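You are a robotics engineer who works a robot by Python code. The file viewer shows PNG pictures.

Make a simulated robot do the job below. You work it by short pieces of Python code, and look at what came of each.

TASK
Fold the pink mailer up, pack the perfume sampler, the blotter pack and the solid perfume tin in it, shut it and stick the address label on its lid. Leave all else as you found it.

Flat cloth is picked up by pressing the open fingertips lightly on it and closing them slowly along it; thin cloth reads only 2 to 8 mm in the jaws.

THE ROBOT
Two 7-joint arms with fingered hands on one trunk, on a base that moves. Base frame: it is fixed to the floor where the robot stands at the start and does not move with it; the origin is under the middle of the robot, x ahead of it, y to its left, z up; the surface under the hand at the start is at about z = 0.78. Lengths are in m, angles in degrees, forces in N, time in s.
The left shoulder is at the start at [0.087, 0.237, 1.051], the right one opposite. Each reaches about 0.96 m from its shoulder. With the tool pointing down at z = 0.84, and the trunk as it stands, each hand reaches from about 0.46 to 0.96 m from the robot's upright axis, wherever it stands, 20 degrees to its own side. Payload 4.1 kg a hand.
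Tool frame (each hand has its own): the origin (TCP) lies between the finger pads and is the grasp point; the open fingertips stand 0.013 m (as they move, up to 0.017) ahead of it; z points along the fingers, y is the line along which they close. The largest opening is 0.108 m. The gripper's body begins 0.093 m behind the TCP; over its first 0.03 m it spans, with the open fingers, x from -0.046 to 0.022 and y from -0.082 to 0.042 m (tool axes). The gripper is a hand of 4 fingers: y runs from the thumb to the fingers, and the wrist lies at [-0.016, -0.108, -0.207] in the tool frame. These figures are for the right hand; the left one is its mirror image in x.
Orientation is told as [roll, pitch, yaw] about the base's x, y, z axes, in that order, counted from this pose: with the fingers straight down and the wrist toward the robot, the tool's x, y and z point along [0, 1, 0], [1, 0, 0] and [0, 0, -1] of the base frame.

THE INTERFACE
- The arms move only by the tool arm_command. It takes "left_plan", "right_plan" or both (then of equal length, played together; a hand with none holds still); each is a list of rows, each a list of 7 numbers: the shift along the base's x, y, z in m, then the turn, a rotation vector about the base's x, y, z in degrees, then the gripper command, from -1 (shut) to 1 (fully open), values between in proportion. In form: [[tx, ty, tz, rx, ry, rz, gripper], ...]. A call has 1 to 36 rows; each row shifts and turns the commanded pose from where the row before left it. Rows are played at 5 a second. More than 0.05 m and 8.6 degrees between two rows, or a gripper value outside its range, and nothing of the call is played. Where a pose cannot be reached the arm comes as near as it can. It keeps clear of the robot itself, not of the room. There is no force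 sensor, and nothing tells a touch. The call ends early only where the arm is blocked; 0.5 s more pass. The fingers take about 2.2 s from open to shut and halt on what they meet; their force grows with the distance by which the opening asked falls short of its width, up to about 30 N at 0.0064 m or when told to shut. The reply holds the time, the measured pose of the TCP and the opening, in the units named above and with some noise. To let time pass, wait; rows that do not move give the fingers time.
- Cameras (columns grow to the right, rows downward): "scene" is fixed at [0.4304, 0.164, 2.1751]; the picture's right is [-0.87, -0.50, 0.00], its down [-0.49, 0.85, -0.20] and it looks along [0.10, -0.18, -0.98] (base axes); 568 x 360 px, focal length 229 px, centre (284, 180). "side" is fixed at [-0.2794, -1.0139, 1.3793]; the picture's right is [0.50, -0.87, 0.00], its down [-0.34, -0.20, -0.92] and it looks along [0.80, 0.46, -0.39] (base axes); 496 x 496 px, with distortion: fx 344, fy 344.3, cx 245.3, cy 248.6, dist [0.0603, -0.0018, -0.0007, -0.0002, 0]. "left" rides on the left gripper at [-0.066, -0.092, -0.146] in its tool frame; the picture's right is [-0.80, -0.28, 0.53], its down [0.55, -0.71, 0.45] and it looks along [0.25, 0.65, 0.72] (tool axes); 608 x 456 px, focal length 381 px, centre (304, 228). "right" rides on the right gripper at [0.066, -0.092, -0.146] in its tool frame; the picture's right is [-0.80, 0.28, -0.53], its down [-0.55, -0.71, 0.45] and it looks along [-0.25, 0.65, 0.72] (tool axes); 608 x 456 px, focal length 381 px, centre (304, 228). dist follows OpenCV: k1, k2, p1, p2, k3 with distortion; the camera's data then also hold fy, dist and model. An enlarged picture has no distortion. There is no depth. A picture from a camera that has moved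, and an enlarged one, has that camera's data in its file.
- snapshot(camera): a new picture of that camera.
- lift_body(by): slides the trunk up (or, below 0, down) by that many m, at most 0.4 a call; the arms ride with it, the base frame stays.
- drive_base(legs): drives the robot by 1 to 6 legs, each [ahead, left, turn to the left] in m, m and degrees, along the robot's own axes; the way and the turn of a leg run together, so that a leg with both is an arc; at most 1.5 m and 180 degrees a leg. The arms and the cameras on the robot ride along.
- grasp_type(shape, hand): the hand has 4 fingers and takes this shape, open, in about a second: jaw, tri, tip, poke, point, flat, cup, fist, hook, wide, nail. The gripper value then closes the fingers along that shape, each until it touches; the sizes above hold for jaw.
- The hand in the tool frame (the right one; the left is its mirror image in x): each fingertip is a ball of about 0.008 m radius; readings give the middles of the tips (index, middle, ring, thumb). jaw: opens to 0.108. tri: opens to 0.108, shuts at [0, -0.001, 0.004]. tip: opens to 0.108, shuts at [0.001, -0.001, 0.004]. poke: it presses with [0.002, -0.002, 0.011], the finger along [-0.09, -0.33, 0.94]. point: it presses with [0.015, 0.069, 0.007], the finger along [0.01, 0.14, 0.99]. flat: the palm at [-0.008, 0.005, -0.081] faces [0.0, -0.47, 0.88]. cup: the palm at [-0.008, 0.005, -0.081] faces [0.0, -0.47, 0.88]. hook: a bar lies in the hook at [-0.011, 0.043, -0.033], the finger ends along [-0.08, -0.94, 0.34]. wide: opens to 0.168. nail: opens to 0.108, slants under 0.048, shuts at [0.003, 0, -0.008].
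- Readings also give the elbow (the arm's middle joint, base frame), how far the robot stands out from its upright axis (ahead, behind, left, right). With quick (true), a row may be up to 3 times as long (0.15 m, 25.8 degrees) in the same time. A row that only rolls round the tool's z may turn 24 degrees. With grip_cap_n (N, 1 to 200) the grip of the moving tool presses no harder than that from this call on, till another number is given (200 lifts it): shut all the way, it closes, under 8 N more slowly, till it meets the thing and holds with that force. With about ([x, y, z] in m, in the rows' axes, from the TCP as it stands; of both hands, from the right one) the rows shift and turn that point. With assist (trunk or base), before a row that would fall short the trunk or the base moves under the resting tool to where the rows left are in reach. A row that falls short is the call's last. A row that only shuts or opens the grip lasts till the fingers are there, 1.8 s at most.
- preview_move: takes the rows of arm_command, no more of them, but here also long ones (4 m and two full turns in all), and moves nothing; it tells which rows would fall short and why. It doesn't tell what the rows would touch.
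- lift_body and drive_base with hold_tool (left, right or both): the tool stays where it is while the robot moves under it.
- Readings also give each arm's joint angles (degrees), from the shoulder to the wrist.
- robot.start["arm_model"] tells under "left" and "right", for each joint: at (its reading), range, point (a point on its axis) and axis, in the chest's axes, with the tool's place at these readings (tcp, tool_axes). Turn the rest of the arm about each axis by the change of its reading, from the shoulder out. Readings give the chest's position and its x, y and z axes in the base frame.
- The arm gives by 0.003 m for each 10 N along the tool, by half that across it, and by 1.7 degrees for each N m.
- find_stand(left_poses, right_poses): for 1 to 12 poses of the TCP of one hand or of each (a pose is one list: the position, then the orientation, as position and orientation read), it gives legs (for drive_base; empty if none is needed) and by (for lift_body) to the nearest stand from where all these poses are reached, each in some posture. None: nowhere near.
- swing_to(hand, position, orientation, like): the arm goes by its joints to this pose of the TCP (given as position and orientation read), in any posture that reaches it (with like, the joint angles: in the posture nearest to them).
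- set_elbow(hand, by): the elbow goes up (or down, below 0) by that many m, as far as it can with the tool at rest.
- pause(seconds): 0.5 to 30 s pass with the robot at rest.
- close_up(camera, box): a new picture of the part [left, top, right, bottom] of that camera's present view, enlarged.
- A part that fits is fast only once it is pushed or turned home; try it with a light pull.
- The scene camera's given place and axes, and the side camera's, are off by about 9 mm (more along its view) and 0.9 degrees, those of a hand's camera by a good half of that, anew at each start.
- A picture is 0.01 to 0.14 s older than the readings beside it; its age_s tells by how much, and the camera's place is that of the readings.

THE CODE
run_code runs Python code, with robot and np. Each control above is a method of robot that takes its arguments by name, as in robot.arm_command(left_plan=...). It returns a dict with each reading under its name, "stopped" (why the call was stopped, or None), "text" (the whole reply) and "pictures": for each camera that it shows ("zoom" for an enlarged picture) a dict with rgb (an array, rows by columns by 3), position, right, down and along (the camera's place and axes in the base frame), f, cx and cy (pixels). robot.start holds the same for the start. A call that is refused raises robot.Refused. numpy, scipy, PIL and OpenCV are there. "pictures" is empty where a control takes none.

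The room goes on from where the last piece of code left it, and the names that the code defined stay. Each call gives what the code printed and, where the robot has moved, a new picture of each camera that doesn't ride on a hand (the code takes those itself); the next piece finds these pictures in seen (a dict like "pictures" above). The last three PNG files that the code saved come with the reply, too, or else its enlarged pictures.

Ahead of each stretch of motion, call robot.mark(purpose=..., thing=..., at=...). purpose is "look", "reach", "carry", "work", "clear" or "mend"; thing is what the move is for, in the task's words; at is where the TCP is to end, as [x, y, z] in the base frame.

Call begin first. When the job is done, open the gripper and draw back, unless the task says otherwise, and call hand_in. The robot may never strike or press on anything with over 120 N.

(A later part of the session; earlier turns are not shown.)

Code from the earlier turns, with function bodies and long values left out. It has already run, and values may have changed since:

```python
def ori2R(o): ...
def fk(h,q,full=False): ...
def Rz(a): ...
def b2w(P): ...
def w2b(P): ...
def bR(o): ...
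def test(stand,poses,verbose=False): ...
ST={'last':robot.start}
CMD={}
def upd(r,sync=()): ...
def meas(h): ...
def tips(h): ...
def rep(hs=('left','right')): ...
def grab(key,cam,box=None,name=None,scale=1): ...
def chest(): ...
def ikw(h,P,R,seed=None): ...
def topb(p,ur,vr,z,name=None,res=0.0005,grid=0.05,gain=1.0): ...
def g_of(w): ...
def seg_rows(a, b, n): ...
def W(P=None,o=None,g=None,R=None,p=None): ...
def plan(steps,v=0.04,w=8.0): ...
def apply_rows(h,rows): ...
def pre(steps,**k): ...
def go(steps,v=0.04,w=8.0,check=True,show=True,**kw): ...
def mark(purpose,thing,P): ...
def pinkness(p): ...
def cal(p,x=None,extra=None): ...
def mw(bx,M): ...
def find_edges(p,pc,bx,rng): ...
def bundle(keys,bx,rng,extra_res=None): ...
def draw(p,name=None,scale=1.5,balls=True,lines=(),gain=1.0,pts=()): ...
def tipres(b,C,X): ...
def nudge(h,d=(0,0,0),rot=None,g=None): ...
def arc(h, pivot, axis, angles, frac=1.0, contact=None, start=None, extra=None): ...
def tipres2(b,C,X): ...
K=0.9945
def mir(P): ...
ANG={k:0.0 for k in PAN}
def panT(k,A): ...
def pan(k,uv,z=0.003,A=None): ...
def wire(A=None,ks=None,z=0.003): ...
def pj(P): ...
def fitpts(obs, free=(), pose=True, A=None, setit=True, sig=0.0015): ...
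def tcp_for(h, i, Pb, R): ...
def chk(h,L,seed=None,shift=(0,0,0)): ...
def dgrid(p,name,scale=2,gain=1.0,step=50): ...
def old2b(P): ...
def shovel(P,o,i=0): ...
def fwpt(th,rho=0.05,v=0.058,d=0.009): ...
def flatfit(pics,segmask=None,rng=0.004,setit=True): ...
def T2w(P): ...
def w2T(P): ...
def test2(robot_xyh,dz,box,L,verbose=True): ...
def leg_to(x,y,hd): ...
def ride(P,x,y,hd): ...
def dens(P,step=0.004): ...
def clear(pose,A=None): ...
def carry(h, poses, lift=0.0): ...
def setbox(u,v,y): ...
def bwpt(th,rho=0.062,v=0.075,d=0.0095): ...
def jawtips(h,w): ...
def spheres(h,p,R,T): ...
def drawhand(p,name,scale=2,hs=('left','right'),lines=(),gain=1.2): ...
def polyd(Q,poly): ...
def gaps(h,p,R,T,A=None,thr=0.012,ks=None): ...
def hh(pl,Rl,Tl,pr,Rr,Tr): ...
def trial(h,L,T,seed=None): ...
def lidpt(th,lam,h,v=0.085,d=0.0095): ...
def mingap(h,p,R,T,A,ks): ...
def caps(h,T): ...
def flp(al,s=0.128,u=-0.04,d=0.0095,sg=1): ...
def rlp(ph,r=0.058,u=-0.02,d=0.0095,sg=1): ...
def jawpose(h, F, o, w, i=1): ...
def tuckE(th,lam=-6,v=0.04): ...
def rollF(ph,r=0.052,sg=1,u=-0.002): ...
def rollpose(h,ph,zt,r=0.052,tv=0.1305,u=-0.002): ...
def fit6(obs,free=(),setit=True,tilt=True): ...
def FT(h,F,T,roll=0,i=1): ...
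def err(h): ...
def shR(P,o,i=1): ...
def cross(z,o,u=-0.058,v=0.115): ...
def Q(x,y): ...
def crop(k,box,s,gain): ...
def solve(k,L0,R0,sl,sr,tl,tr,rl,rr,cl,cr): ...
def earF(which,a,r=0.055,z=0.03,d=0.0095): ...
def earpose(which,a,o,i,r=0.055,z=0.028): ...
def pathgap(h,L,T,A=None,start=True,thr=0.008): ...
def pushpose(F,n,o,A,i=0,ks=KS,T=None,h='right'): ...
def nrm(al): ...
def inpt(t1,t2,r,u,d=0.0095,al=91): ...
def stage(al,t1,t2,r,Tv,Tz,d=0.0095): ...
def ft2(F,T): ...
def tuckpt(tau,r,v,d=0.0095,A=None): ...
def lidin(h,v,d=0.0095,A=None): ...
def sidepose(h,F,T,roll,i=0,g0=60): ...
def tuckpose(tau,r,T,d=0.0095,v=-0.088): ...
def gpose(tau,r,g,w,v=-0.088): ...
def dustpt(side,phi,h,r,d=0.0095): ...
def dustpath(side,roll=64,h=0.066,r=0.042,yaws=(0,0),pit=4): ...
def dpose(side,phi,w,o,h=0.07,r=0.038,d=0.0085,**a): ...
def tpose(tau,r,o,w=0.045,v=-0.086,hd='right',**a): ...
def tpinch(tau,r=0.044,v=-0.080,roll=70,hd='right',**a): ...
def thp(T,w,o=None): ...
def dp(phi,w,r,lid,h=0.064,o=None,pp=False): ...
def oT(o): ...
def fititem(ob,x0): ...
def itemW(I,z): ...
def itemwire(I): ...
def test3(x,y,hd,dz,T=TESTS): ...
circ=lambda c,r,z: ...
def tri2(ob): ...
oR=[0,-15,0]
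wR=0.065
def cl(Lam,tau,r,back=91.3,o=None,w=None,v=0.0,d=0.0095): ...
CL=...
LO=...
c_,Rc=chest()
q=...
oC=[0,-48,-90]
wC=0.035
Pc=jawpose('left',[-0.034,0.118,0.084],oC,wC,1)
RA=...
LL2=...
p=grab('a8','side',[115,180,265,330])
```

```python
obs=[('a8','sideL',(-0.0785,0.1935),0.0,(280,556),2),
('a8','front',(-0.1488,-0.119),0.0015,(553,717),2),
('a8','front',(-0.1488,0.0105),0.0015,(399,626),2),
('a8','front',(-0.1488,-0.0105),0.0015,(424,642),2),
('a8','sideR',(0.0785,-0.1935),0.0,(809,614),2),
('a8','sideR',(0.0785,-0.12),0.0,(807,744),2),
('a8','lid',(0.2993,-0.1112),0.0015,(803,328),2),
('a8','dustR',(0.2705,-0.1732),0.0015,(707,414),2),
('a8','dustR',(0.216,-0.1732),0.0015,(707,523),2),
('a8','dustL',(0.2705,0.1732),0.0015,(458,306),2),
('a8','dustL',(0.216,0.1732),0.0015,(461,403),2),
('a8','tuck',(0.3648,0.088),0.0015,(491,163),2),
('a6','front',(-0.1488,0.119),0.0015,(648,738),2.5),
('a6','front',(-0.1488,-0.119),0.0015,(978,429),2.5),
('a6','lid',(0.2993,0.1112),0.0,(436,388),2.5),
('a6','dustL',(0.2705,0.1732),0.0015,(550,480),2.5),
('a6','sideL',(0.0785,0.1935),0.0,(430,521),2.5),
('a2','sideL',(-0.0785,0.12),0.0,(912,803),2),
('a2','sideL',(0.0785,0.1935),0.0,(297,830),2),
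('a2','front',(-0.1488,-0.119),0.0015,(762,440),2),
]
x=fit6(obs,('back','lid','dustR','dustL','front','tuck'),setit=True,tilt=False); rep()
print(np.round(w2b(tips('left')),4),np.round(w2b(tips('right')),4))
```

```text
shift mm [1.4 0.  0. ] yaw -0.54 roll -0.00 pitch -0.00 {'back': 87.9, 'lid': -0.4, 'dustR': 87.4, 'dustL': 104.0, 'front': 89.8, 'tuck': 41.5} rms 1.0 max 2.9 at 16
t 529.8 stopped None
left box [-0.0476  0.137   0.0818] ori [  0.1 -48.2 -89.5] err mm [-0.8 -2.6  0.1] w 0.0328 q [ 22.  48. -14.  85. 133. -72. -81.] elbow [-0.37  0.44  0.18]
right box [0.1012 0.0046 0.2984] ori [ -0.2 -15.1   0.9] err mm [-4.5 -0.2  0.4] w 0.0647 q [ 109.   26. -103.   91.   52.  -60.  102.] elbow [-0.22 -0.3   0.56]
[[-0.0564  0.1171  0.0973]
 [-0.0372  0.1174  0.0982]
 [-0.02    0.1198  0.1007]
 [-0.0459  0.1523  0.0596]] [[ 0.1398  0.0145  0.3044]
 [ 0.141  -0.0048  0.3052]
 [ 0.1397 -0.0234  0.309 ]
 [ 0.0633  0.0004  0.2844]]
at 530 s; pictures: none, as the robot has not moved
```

```python
CL=[cl(-2.5,41,0.053,back=87.9),cl(10,52,0.052),cl(25,62,0.049),cl(38,75,0.046),cl(46,92,0.043),cl(52,107,0.041),cl(60,108,0.04),cl(66,107,0.039),cl(70,104,0.037)]
mark('work','lid of the pink mailer',CL[3][0])
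n1=nudge('left',(0,0.0003,-0.012)); n2=nudge('left',(0,0.0003,-0.0203))
go([{'left':n1,'right':W(CL[0][0]+[0.007,0,0.007],oR),'n':2},{'left':n2,'right':W(CL[0][0]+[0.002,0,0],oR),'n':2}]+[{'right':W(P,o),'v':0.014} for P,o,w,A in CL[1:4]])
print(np.round(w2b(tips('left')),4),np.round(w2b(tips('right')),4))
ANG.update(CL[3][3])
p=grab('a8','side',[135,190,265,320]); draw(p,'c.png',2,lines=wire(ks=['lid','tuck','dustL','dustR','front','sideR']),gain=1.2)
p=grab('a2','left'); draw(p,'a.png',1.5,lines=wire(ks=['tuck','dustL','lid','front']),gain=1.3)
p=grab('a6','scene',[272,105,348,181]); draw(p,'b.png',2,lines=wire(ks=['front','lid','tuck']),gain=1.6)
```

```text
t 533.7 stopped None
left box [-0.0468  0.1374  0.0649] ori [  0.4 -48.4 -89.8] err mm [-0.1 -2.5  3.5] w 0.0341 q [ 22.  46. -15.  82. 133. -72. -84.] elbow [-0.37  0.43  0.18]
right box [-0.027   0.0025  0.197 ] ori [ -0.2 -14.9   0.4] err mm [-2.2 -1.3  2.6] w 0.0657 q [ 103.   26. -108.  114.   37.  -74.  123.] elbow [-0.21 -0.32  0.52]
[[-0.0548  0.1169  0.0811]
 [-0.0365  0.1177  0.0814]
 [-0.0193  0.1202  0.0839]
 [-0.0451  0.1526  0.0427]] [[ 0.0118  0.012   0.2028]
 [ 0.0128 -0.0072  0.2037]
 [ 0.0114 -0.0258  0.2074]
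 [-0.0671 -0.0024  0.1833]]
at 534 s; pictures: scene, side, c.png, a.png, b.png
```

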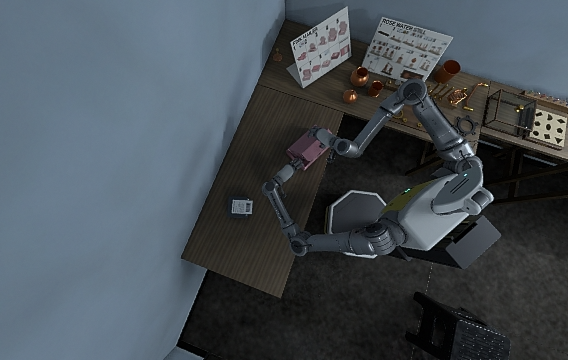

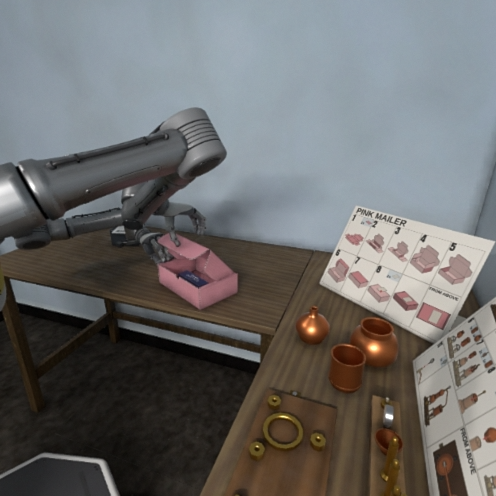

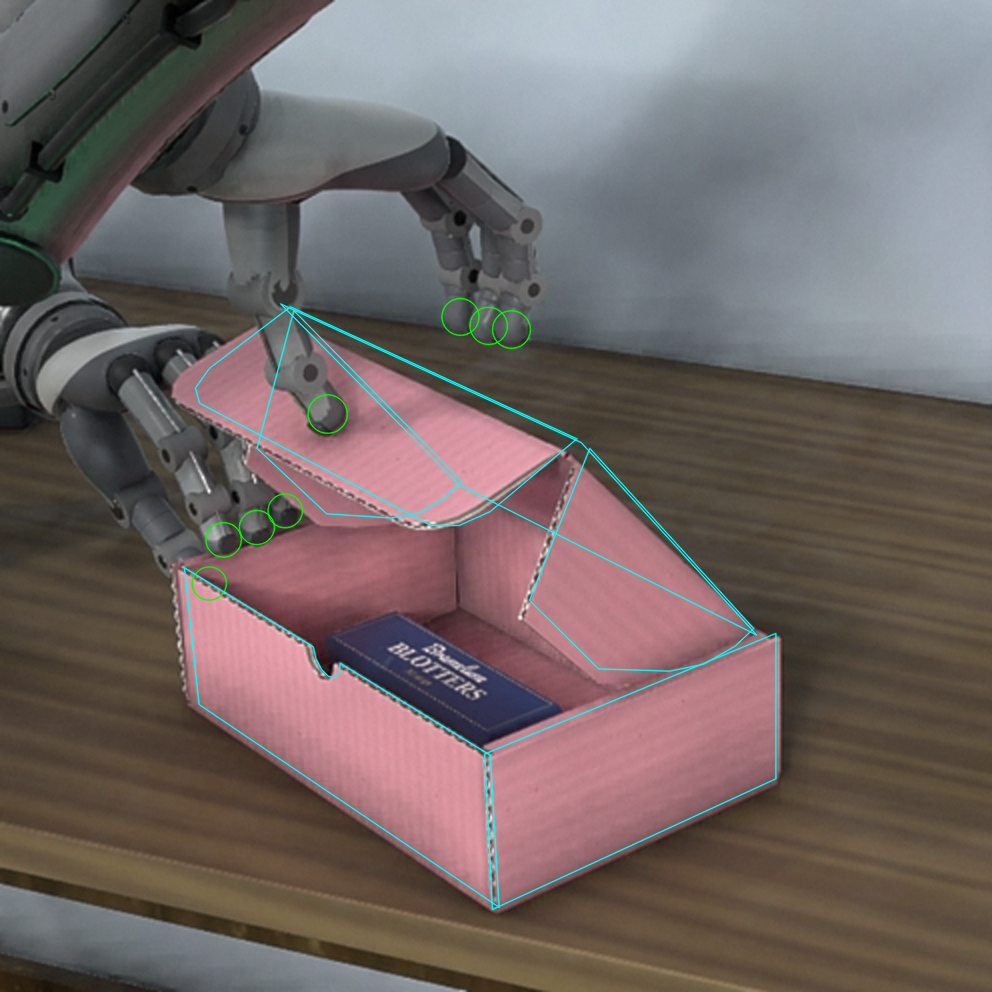

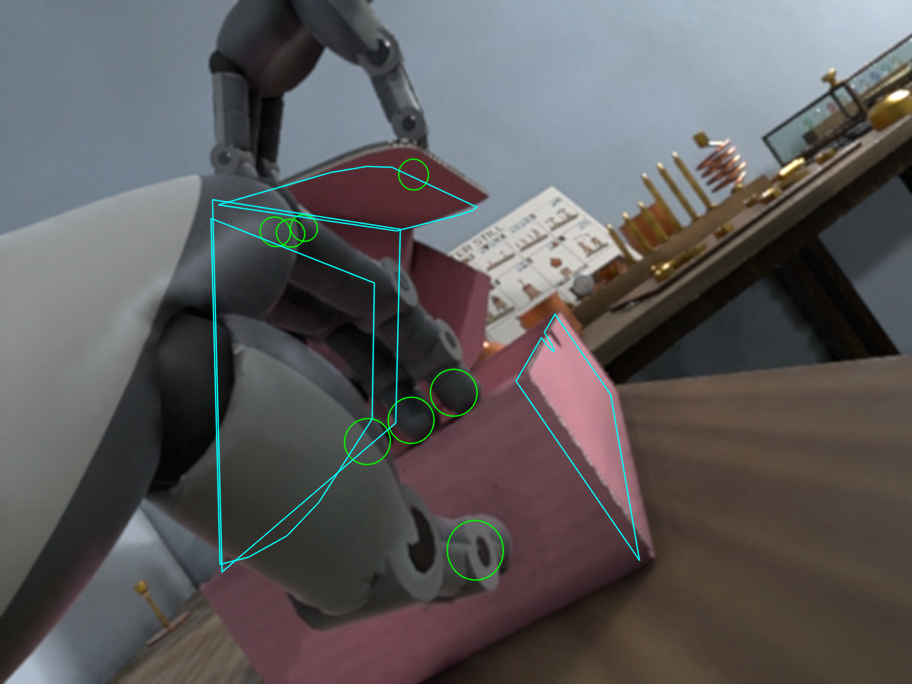

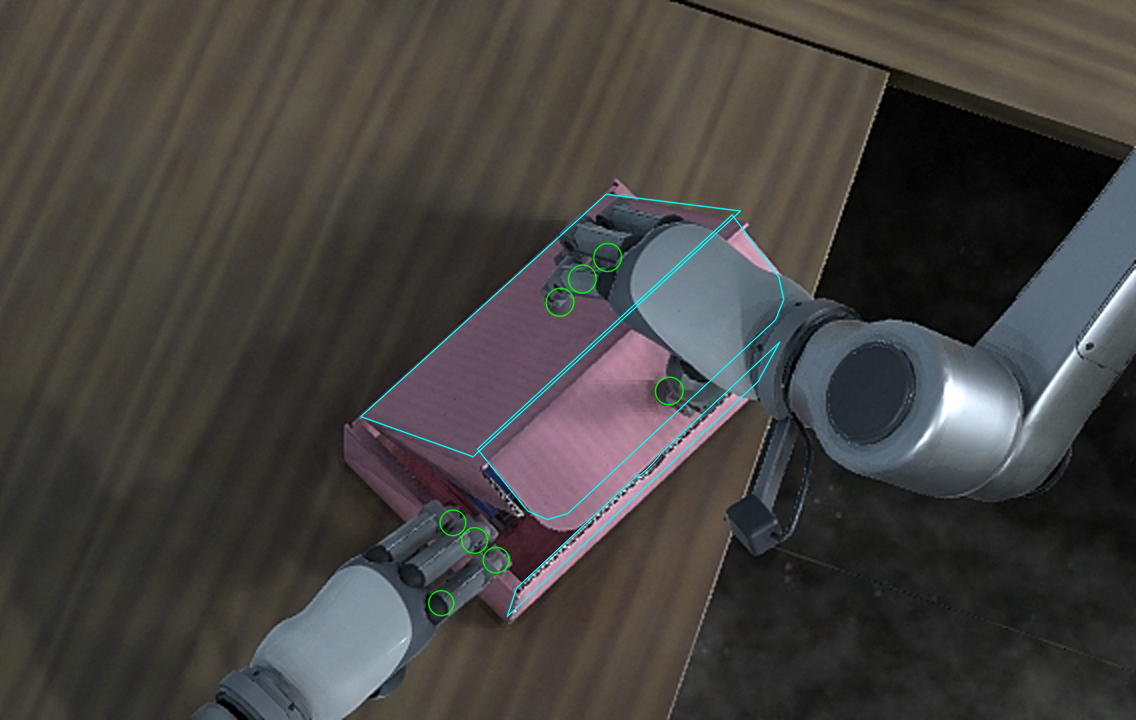

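```python
obs=[('a8','sideL',(-0.0785,0.1935),0.0,(174,566),2),
('a8','front',(-0.1488,-0.119),0.0015,(488,753),2),
('a8','front',(-0.1488,0.0105),0.0015,(312,645),2),
('a8','front',(-0.1488,-0.0105),0.0015,(340,664),2),
('a8','sideR',(0.0785,-0.1935),0.0,(780,636),2),
('a8','sideR',(0.0785,-0.12),0.0,(779,782),2),
('a8','lid',(0.2993,-0.1112),0.0015,(570,455),2),
('a8','dustR',(0.2705,-0.1732),0.0015,(521,619),2),
('a8','tuck',(0.3648,0.088),0.0015,(178,400),2),
('a8','tuck',(0.3648,-0.088),0.0015,(402,522),2),
('a6','lid',(0.2993,-0.1112),0.0,(748,224),2),
('a6','lid',(0.2993,0.1112),0.0,(481,467),2),
('a6','sideL',(0.0785,0.1935),0.0,(344,426),2),
('a6','sideR',(0.0785,-0.1935),0.0,(618,180),2),
('a6','lid',(0.1492,0.1112),0.0,(360,419),2),
('a2','sideL',(-0.0785,0.12),0.0,(654,558),1.5),
]
x=fit6(obs,('back','lid','dustR','front','tuck'),setit=True,tilt=False)
def thumb_r():
    Rp,tp=panT('tuck',ANG); return (w2b(tips('right')[3])-tp)@Rp-[0.2993*K,0,0.0015]
print('Lam',ANG['back']+ANG['lid']-90,'thumb on tuck',thumb_r(),'tip',pan('tuck',(0.3648,0),0.0)[0])
```

```text
shift mm [-1.6  0.5 -0. ] yaw -0.01 roll -0.00 pitch 0.00 {'back': 92.7, 'lid': 38.0, 'dustR': 86.9, 'front': 92.2, 'tuck': 65.2} rms 0.9 max 2.0 at 13
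Lam 40.68997066192878 thumb on tuck [ 0.0406 -0.0029 -0.0084] tip [-0.0872  0.      0.17  ]
at 534 s; pictures: none, as the robot has not moved
```

```python
C2=[cl(43.5,80,0.038,back=92.7,d=0.0084,v=-0.002),cl(46.5,95,0.0355,back=92.7,d=0.008,v=-0.002),cl(50,110,0.033,back=92.7,d=0.0075,v=-0.002)]
e=err('right')/1000; print(e,[np.round(c[0],3) for c in C2])
off=np.array([0.002,0.001,-0.001])
mark('work','tuck flap',C2[-1][0])
go([{'left':nudge('left',(0,0,-0.005)),'right':W(C2[0][0]*0.4+w2b(CMD['right']['p'])*0.6,oR),'n':2}]+[{'right':W(P+off,o),'v':0.008} for P,o,w,A in C2])
print(np.round(w2b(tips('left')),4),np.round(w2b(tips('right')),4))
ANG.update(C2[-1][3])
p=grab('a8','side',[135,200,265,330]); draw(p,'c.png',2,lines=wire(ks=['lid','tuck','dustR','front','sideR']),gain=1.2)
p=grab('a2','left'); draw(p,'a.png',1.5,lines=wire(ks=['tuck','front']),gain=1.3)
p=grab('a6','scene',[272,105,348,181]); draw(p,'b.png',2,lines=wire(ks=['front','lid']),gain=1.6)
```

```text
[-0.0022 -0.0013  0.0026] [array([-0.028,  0.002,  0.18 ]), array([-0.025,  0.002,  0.166]), array([-0.021,  0.002,  0.153])]
t 535.8 stopped None
left box [-0.0452  0.1369  0.0638] ori [  0.7 -49.  -89.9] err mm [ 0.  -2.5  7.4] w 0.0343 q [ 22.  46. -15.  81. 133. -73. -85.] elbow [-0.36  0.43  0.18]
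right box [-0.0238  0.0019  0.1555] ori [ -0.2 -14.6   0.4] err mm [-4.6 -0.9  3. ] w 0.0652 q [  99.   24. -110.  111.   33.  -73.  125.] elbow [-0.21 -0.32  0.49]
[[-0.0547  0.1174  0.0804]
 [-0.0354  0.1167  0.0808]
 [-0.0177  0.12    0.0831]
 [-0.0434  0.1519  0.0414]] [[ 0.015   0.0115  0.1611]
 [ 0.016  -0.0078  0.162 ]
 [ 0.0146 -0.0264  0.1657]
 [-0.0635 -0.0025  0.1423]]
at 536 s; pictures: scene, side, c.png, a.png, b.png
```

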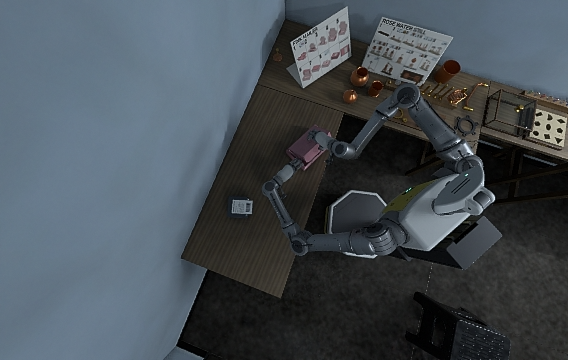

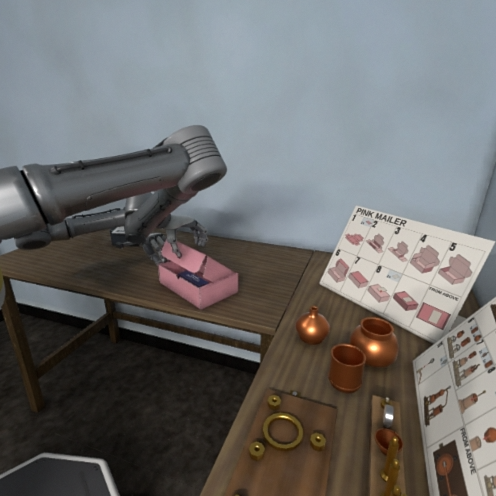

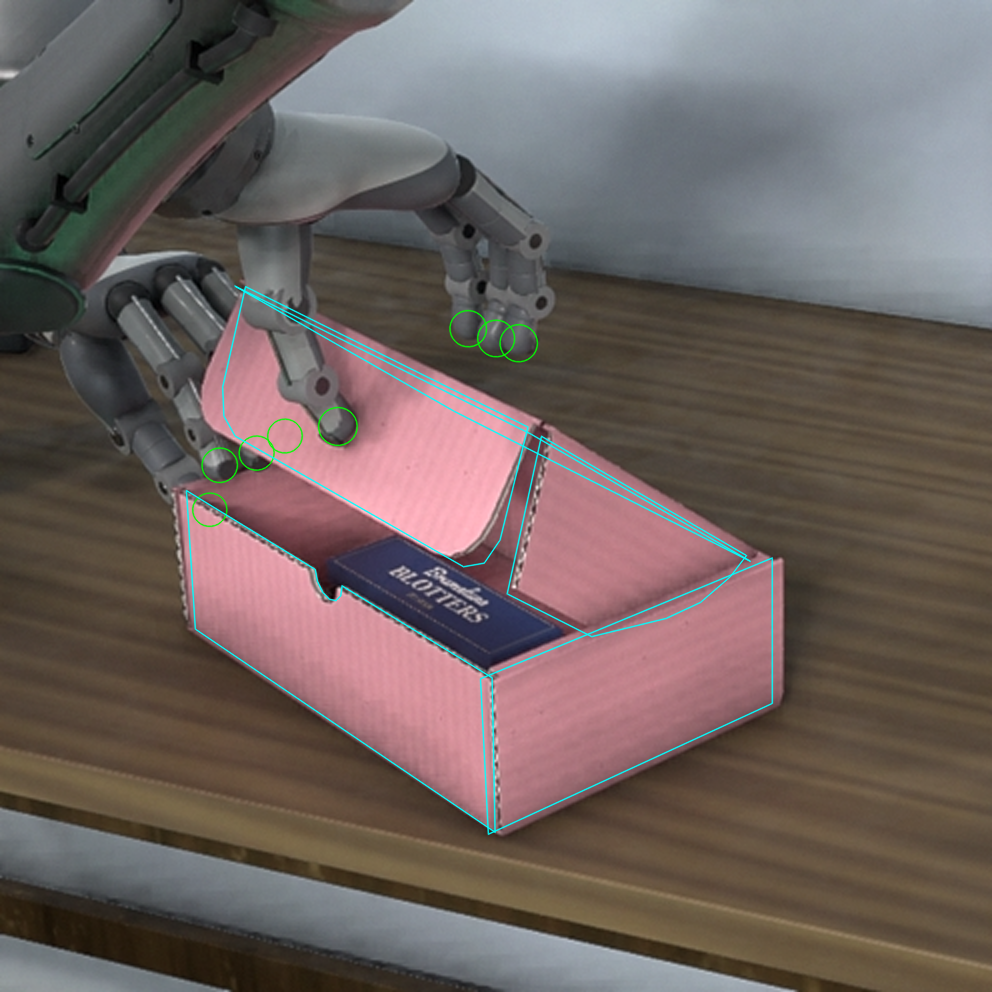

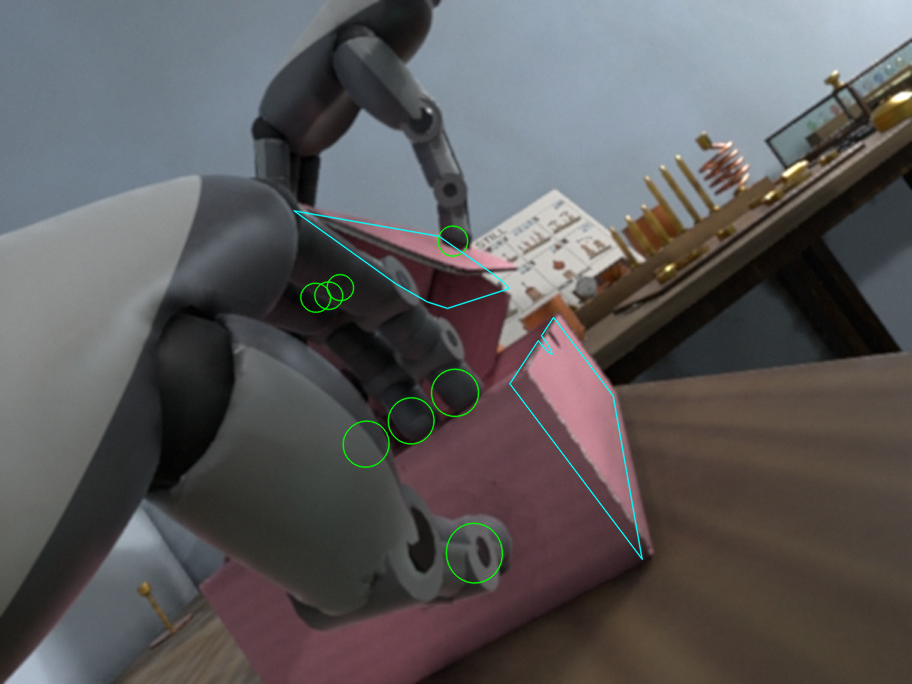

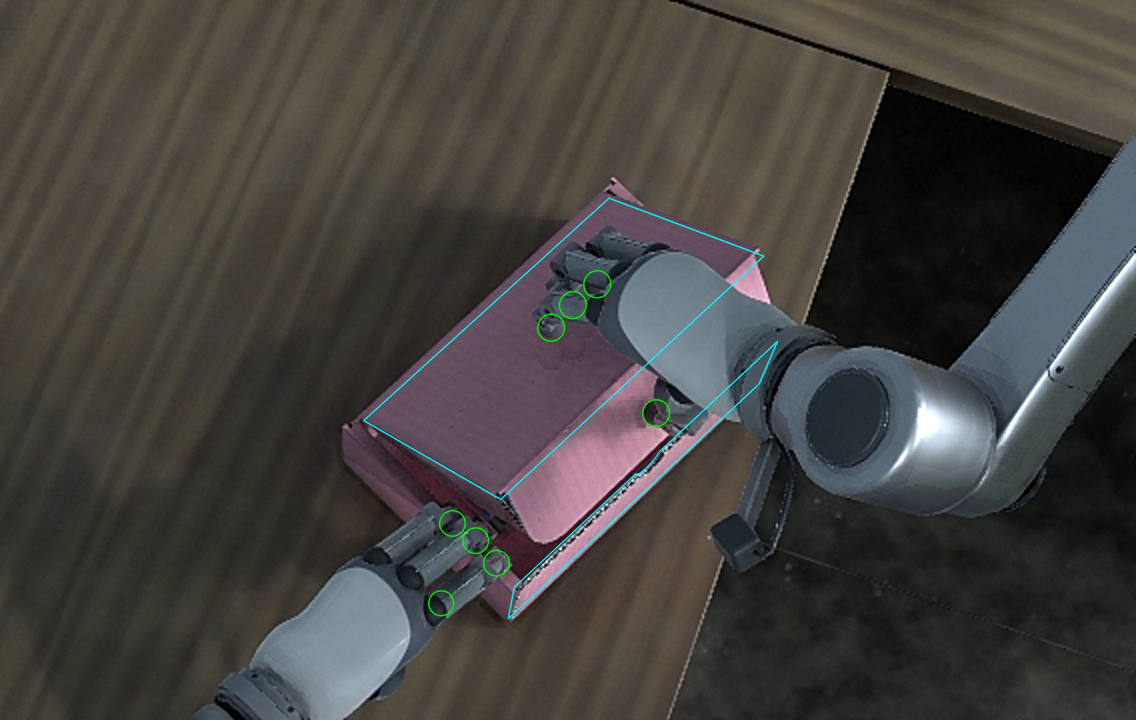

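```python
obs=[('a8','sideL',(-0.0785,0.1935),0.0,(175,490),2),
('a8','front',(-0.1488,-0.119),0.0015,(491,676),2),
('a8','front',(-0.1488,0.0105),0.0015,(314,568),2),
('a8','front',(-0.1488,-0.0105),0.0015,(342,587),2),
('a8','sideR',(0.0785,-0.1935),0.0,(783,559),2),
('a8','sideR',(0.0785,-0.12),0.0,(782,705),2),
('a8','lid',(0.2993,-0.1112),0.0,(540,421),2),
('a8','dustR',(0.2705,-0.1732),0.0015,(513,592),2),
('a8','tuck',(0.3648,-0.088),0.0,(450,557),2),
('a8','tuck',(0.3648,0.088),0.0,(212,428),2),
('a6','lid',(0.2993,-0.1112),0.0,(759,250),2),
('a6','lid',(0.2993,0.1112),0.0,(499,493),2),
('a6','sideL',(0.0785,0.1935),0.0,(342,426),2),
('a6','sideR',(0.0785,-0.1935),0.0,(615,178),2),
('a6','lid',(0.1492,0.1112),0.0,(360,419),2),
('a6','tuck',(0.3648,0.088),0.0,(551,541),2),
('a2','sideL',(-0.0785,0.12),0.0,(654,555),1.5),
]
x=fit6(obs,('back','lid','front','tuck'),setit=True,tilt=False)
print('Lam',ANG['back']+ANG['lid']-90,'thumb on tuck',thumb_r(),'tip',pan('tuck',(0.3648,0),0.0)[0],'front top inner',pan('front',(-0.1488,0.05),0.003)[0])
for Lam,tau in [(56,106),(61,109),(64,109),(67,108),(70,105)]:
    A={**ANG,'lid':Lam+90-ANG['back'],'tuck':tau}; print(Lam,tau,np.round(pan('tuck',(0.3648,0),0.0,A)[0],4))
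```

```text
shift mm [ 1.2  0.6 -0. ] yaw 0.43 roll -0.00 pitch 0.00 {'back': 93.2, 'lid': 46.1, 'front': 92.0, 'tuck': 102.9} rms 1.2 max 3.5 at 15
Lam 49.30868043987397 thumb on tuck [ 0.0362 -0.0026 -0.0082] tip [-0.0723  0.      0.1136] front top inner [-0.0726  0.0497  0.0728]
56 106 [-0.0727  0.      0.0952]
61 109 [-0.0708  0.      0.0817]
64 109 [-0.071   0.      0.0742]
67 108 [-0.072   0.      0.0668]
70 105 [-0.0749  0.      0.0595]
at 536 s; pictures: none, as the robot has not moved
```

```python
from scipy.optimize import brentq
def cl2(Lam,tau,r,gap=0.0,back=93.0,d=0.008):
    def f(pit):
        P,o,w,A=cl(Lam,tau,r,back=back,o=[0,pit,0],v=-0.0026,d=d); return mingap('right',b2w(P),bR(o),jawtips('right',w),A,['lid'])-gap
    pit=brentq(f,-35,5); return cl(Lam,tau,r,back=back,o=[0,pit,0],v=-0.0026,d=d)
C3=[cl2(55,108,0.035,0.008),cl2(60,112,0.034,0.001),cl2(64,112.5,0.0335,0.0),cl2(67.5,111,0.033,-0.0005),cl2(71,107,0.033,-0.0005)]
for P,o,w,A in C3: print(np.round(P,4),np.round(o,1),np.round(pan('tuck',(0.3648,0),0.0,A)[0],4),gaps('right',b2w(P),bR(o),jawtips('right',w),A,ks=['lid','tuck','front']))
off=np.array([0.0045,0.001,-0.003])
mark('work','lid of the pink mailer',C3[1][0])
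go([{'right':W(P+off,o),'v':0.007} for P,o,w,A in C3[:2]])
print(np.round(w2b(tips('right')),4))
ANG.update(C3[1][3])
p=grab('a8','side',[145,225,255,325]); draw(p,'c.png',2,lines=wire(ks=['lid','tuck','front']),gain=1.2)
p=grab('a2','left',[230,110,450,330]); draw(p,'a.png',1.8,lines=wire(ks=['tuck','front'],z=0),gain=1.3)
p=grab('a3','right'); draw(p,'b.png',1.5,lines=wire(ks=['front','tuck'],z=0),gain=1.3)
```

```text
[-0.0277  0.0012  0.1355] [ 0.  -7.7  0. ] [-0.0699  0.      0.097 ] {'lid': 'f0 8', 'tuck': 'th -2'}
[-0.0292  0.0012  0.1214] [ 0.  -5.3  0. ] [-0.067   0.      0.0835] {'lid': 'f0 1', 'tuck': 'th -2'}
[-0.0318  0.0012  0.1137] [ 0. -8.  0.] [-0.0668  0.      0.0737] {'lid': 'f0 0', 'tuck': 'th -2'}
[-0.0348  0.0012  0.1074] [  0.  -10.8   0. ] [-0.0683  0.      0.0653] {'lid': 'f0 -1', 'tuck': 'th -1'}
[-0.0391  0.0012  0.1015] [  0.  -14.5   0. ] [-0.0721  0.      0.0568] {'lid': 'f0 -0', 'tuck': 'th -1', 'front': 'th 9'}
t 537.4 stopped None
right box [-0.0287  0.0024  0.1199] ori [-0.1 -5.1  0.1] err mm [-4.   0.1  1.5] w 0.0639 q [  98.   23. -109.  107.   42.  -67.  119.] elbow [-0.21 -0.31  0.48]
[[ 0.0106  0.0117  0.1191]
 [ 0.0116 -0.0076  0.1197]
 [ 0.0107 -0.0262  0.1237]
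 [-0.0678 -0.0018  0.113 ]]
at 537 s; pictures: scene, side, c.png, a.png, b.png
```

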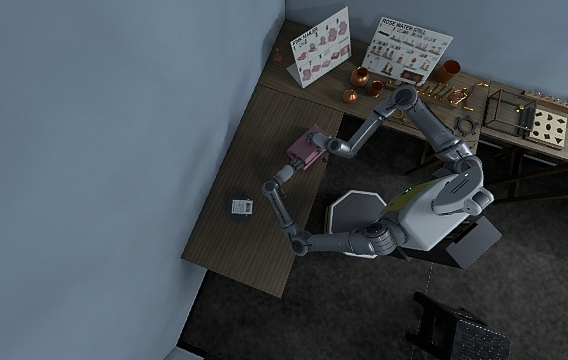

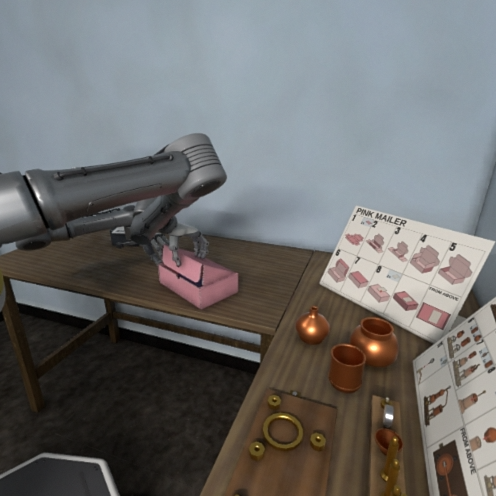

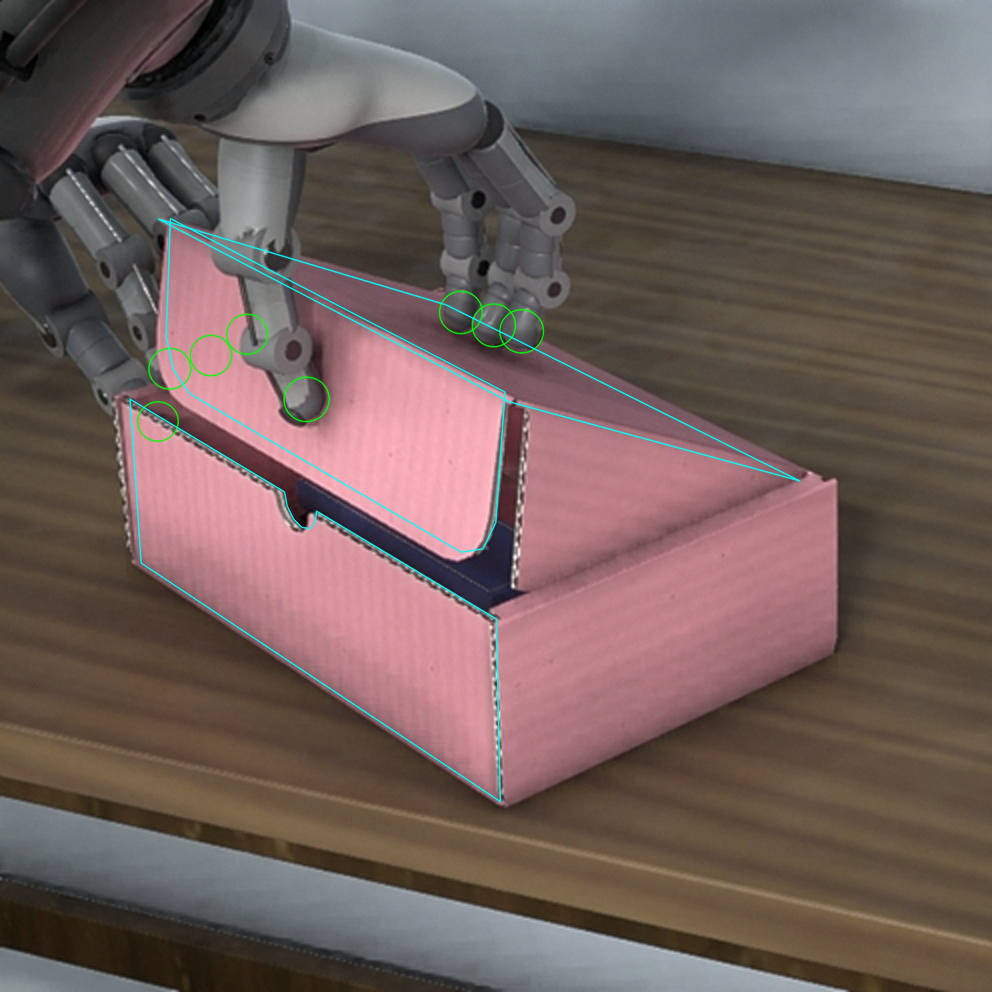

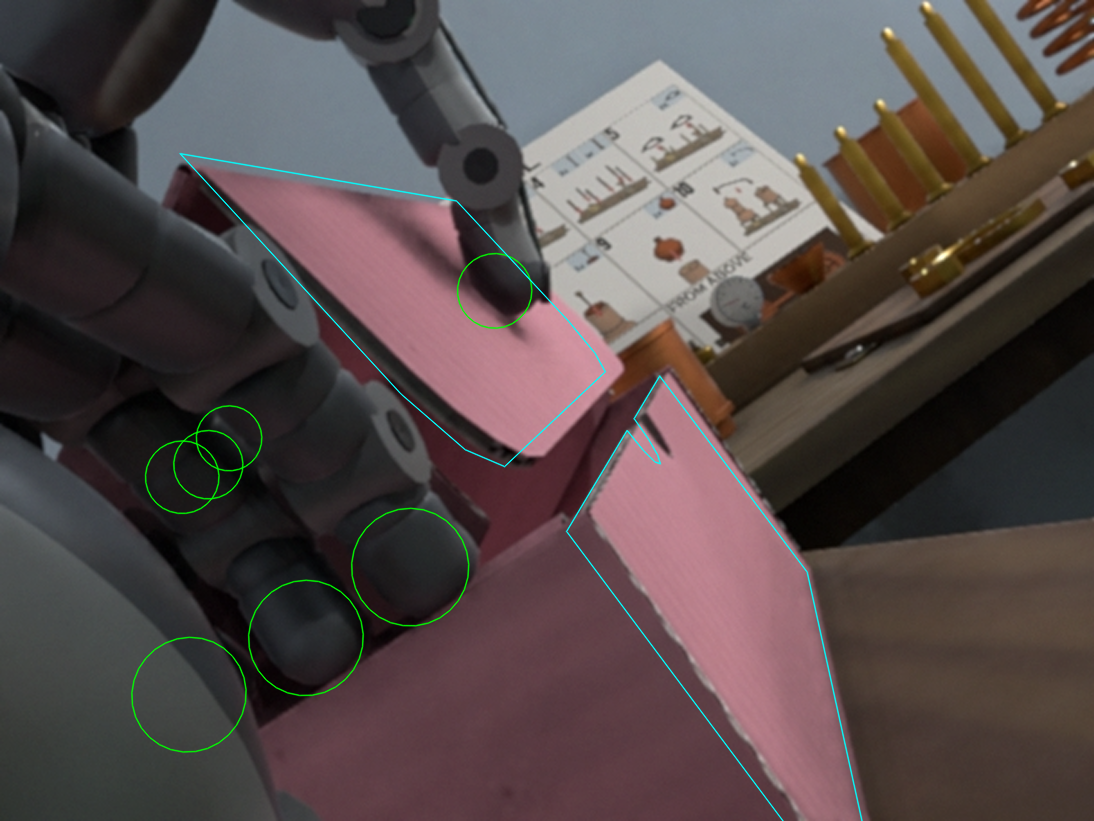

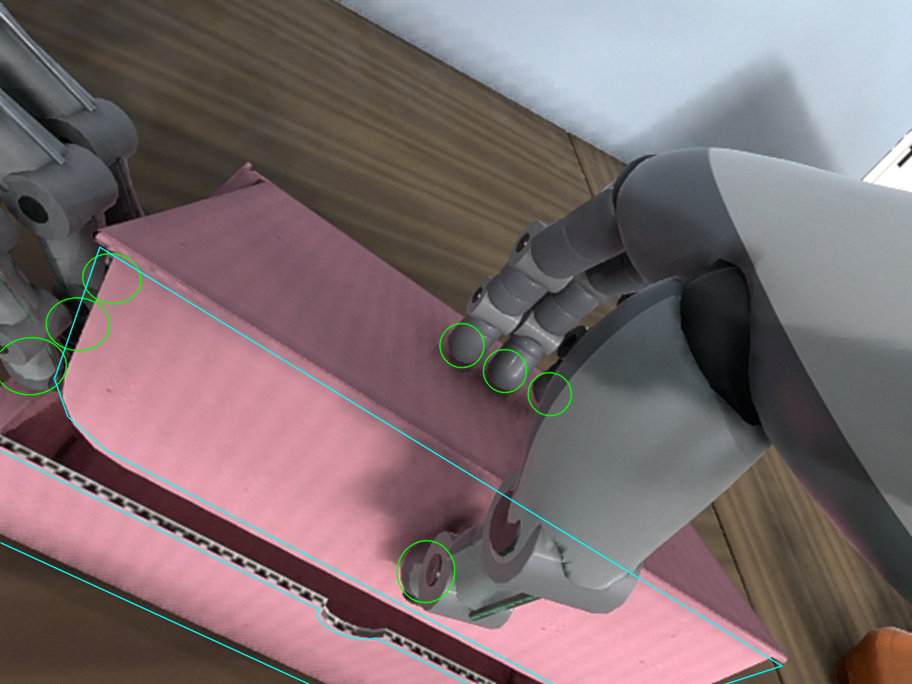

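```python
off=np.array([0.004,0.0003,-0.0015])
mark('work','lid of the pink mailer',C3[-1][0])
go([{'right':W(P+off,o),'v':0.005} for P,o,w,A in C3[2:]])
print(np.round(w2b(tips('right')),4)); rep(('left',))
ANG.update(C3[-1][3])
p=grab('a8','side',[145,225,255,325]); draw(p,'c.png',2,lines=wire(ks=['lid','front']),gain=1.2)
p=grab('a3','right'); draw(p,'b.png',1.5,gain=1.3)
```

```text
t 539.1 stopped None
right box [-0.0387  0.0019  0.1025] ori [ -0.1 -14.6   0.3] err mm [-3.7  0.3  2.5] w 0.0656 q [  94.   21. -112.  110.   28.  -75.  127.] elbow [-0.21 -0.31  0.45]
[[ 0.0001  0.0114  0.1082]
 [ 0.002  -0.0078  0.1096]
 [-0.0004 -0.0265  0.1127]
 [-0.0758 -0.0027  0.0896]]
t 539.1 stopped None
left box [-0.0449  0.137   0.0642] ori [  0.6 -49.  -90.2] err mm [ 0.4 -2.2  7.8] w 0.0332 q [ 22.  46. -15.  82. 134. -73. -84.] elbow [-0.36  0.43  0.18]
at 539 s; pictures: scene, side, c.png, b.png
```

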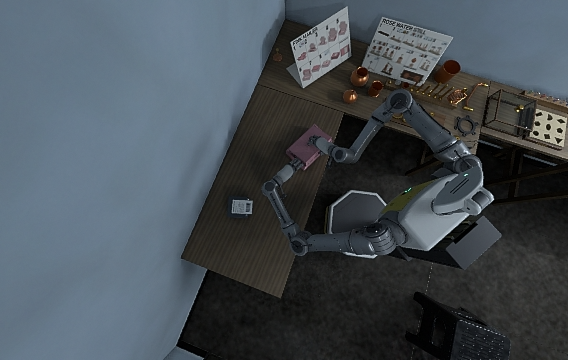

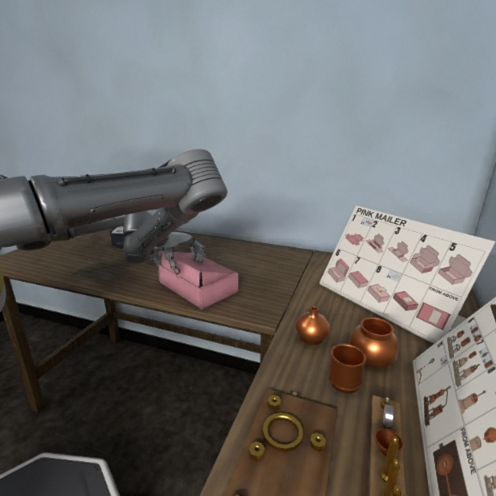

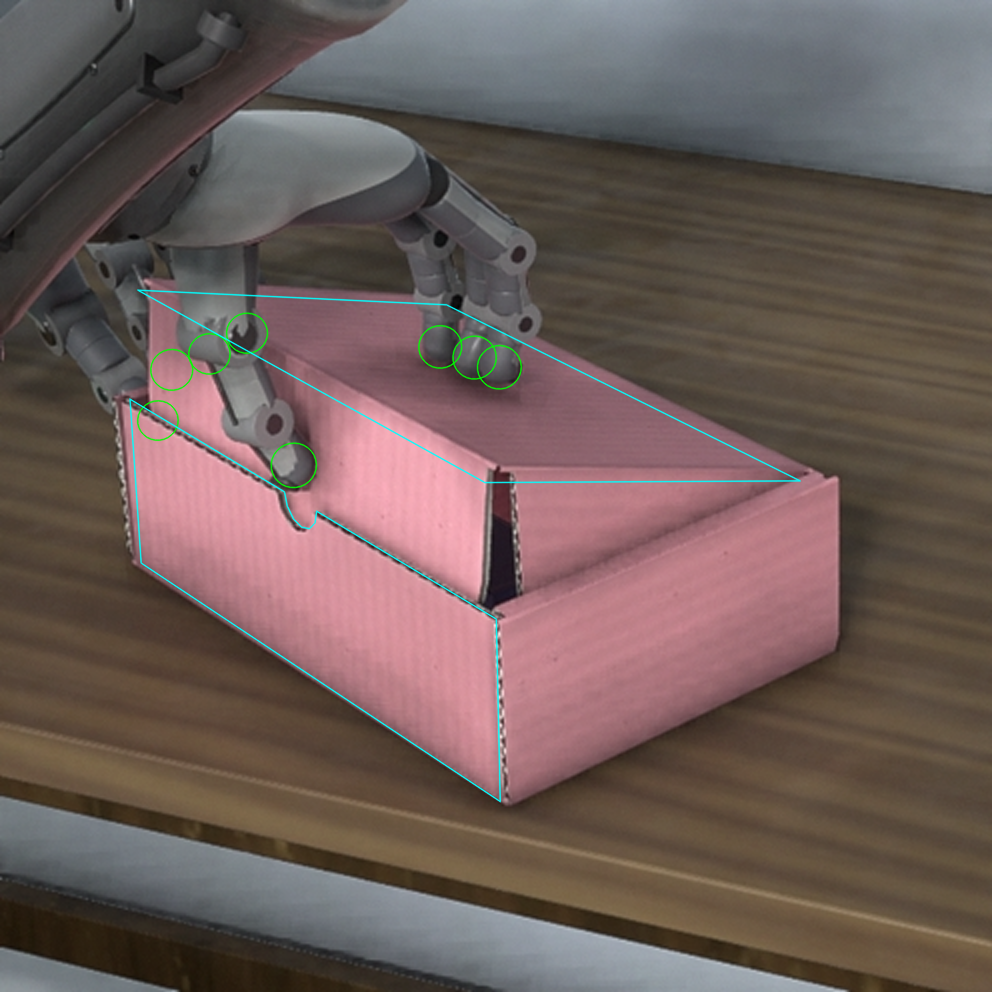

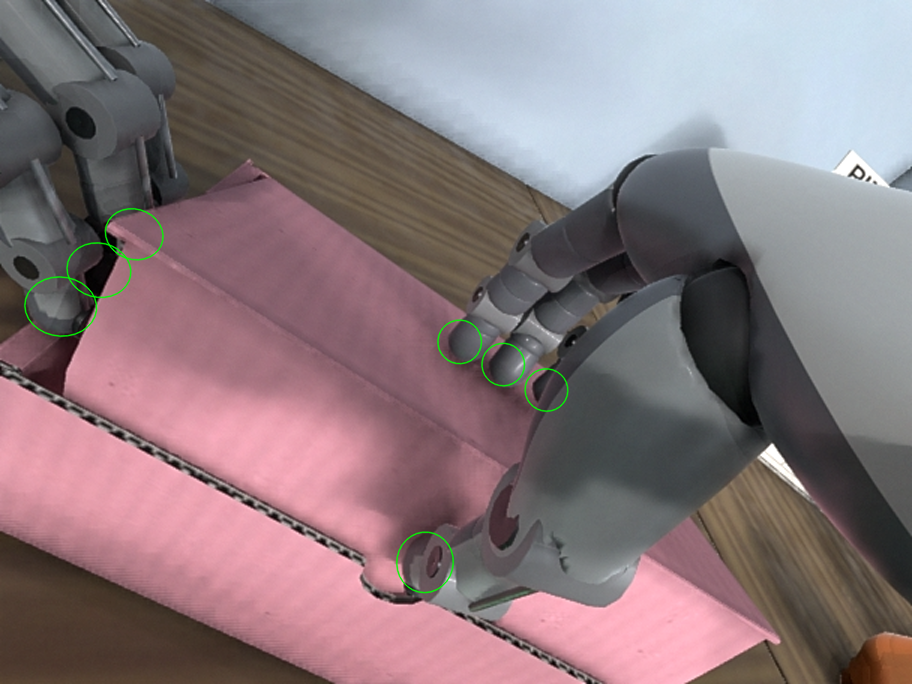

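```python
def lidout(Lam,h,v=0.0,d=0.0075,back=91.5): return pan('lid',(0.1492+h/K,v/K),0.0-d,{**ANG,'back':back,'lid':Lam+90-back})[0]
oR=[0,-14,0]; w2=0.09
def fp(Lam,w,h=0.078,**k): return jawpose('right',lidout(Lam,h,-0.008,**k),oR,w,1)
off=np.array([0.002,0.0003,-0.002])
PR=[(fp(70,0.078,back=92.5),0.078),(fp(75,w2),w2),(fp(83,w2),w2),(fp(90,w2),w2),(fp(90,w2)+[0,0,-0.004],w2)]
for (P,w),L_ in zip(PR,(70,75,83,90,91)): print(np.round(P,4),gaps('right',b2w(P),bR(oR),jawtips('right',w),dict(back=91.5,lid=L_-1.5,tuck=92,front=86),ks=['lid','tuck','front'],thr=0.02))
mark('work','lid of the pink mailer',PR[-1][0])
go([{'right':W(PR[0][0]+off,oR,g_of(0.078)),'n':2},
    {'right':W(PR[1][0]+off,oR,g_of(w2)),'left':nudge('left',(0,0.001,0.016)),'n':3},
    {'right':W(PR[2][0]+off,oR),'left':W([-0.05,0.16,0.095],[0,-48,-82]),'n':2},
    {'right':W(PR[3][0]+off,oR),'left':W([-0.06,0.19,0.112],[0,-50,-60]),'n':3},
    {'right':W(PR[4][0]+off,oR),'left':W([-0.07,0.22,0.12],[0,-52,-45]),'n':2}])
print(np.round(w2b(tips('right')),4))
ANG.update(back=91,lid=89,tuck=90,front=90)
p=grab('a8','side',[145,225,255,325]); draw(p,'c.png',2,lines=wire(ks=['lid','front']),gain=1.2)
p=grab('a3','right'); draw(p,'b.png',1.5,gain=1.3)
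p=grab('a2','left'); draw(p,'a.png',1.5,gain=1.3)
```

```text
[-0.0433  0.002   0.1009] {'lid': 'f0 -1', 'tuck': 'th 0', 'front': 'th 8'}
[-0.0507  0.002   0.0932] {'lid': 'f0 -1', 'tuck': 'th 14', 'front': 'th 12'}
[-0.054   0.002   0.0828] {'lid': 'f0 -1', 'tuck': 'th 19', 'front': 'th 14'}
[-0.0557  0.002   0.0733] {'lid': 'f0 -1', 'front': 'th 16'}
[-0.0557  0.002   0.0693] {'lid': 'f0 -3', 'front': 'th 16'}
t 542.0 stopped None
left box [-0.0704  0.2181  0.1217] ori [ -0.1 -52.3 -44.9] err mm [-0.4 -1.9  1.7] w 0.034 q [ -9.  60.  -4. 120. 127. -14. -68.] elbow [-0.54  0.53  0.22]
right box [-0.0558  0.0024  0.0705] ori [ -0.2 -14.6   0.3] err mm [-2.1  0.1  3.2] w 0.0901 q [  91.   19. -115.  109.   24.  -76.  130.] elbow [-0.21 -0.31  0.42]
[[-0.0033  0.012   0.0784]
 [-0.0039 -0.0072  0.0794]
 [-0.0042 -0.0247  0.0839]
 [-0.1059 -0.0039  0.0535]]
at 542 s; pictures: scene, side, c.png, b.png, a.png
```

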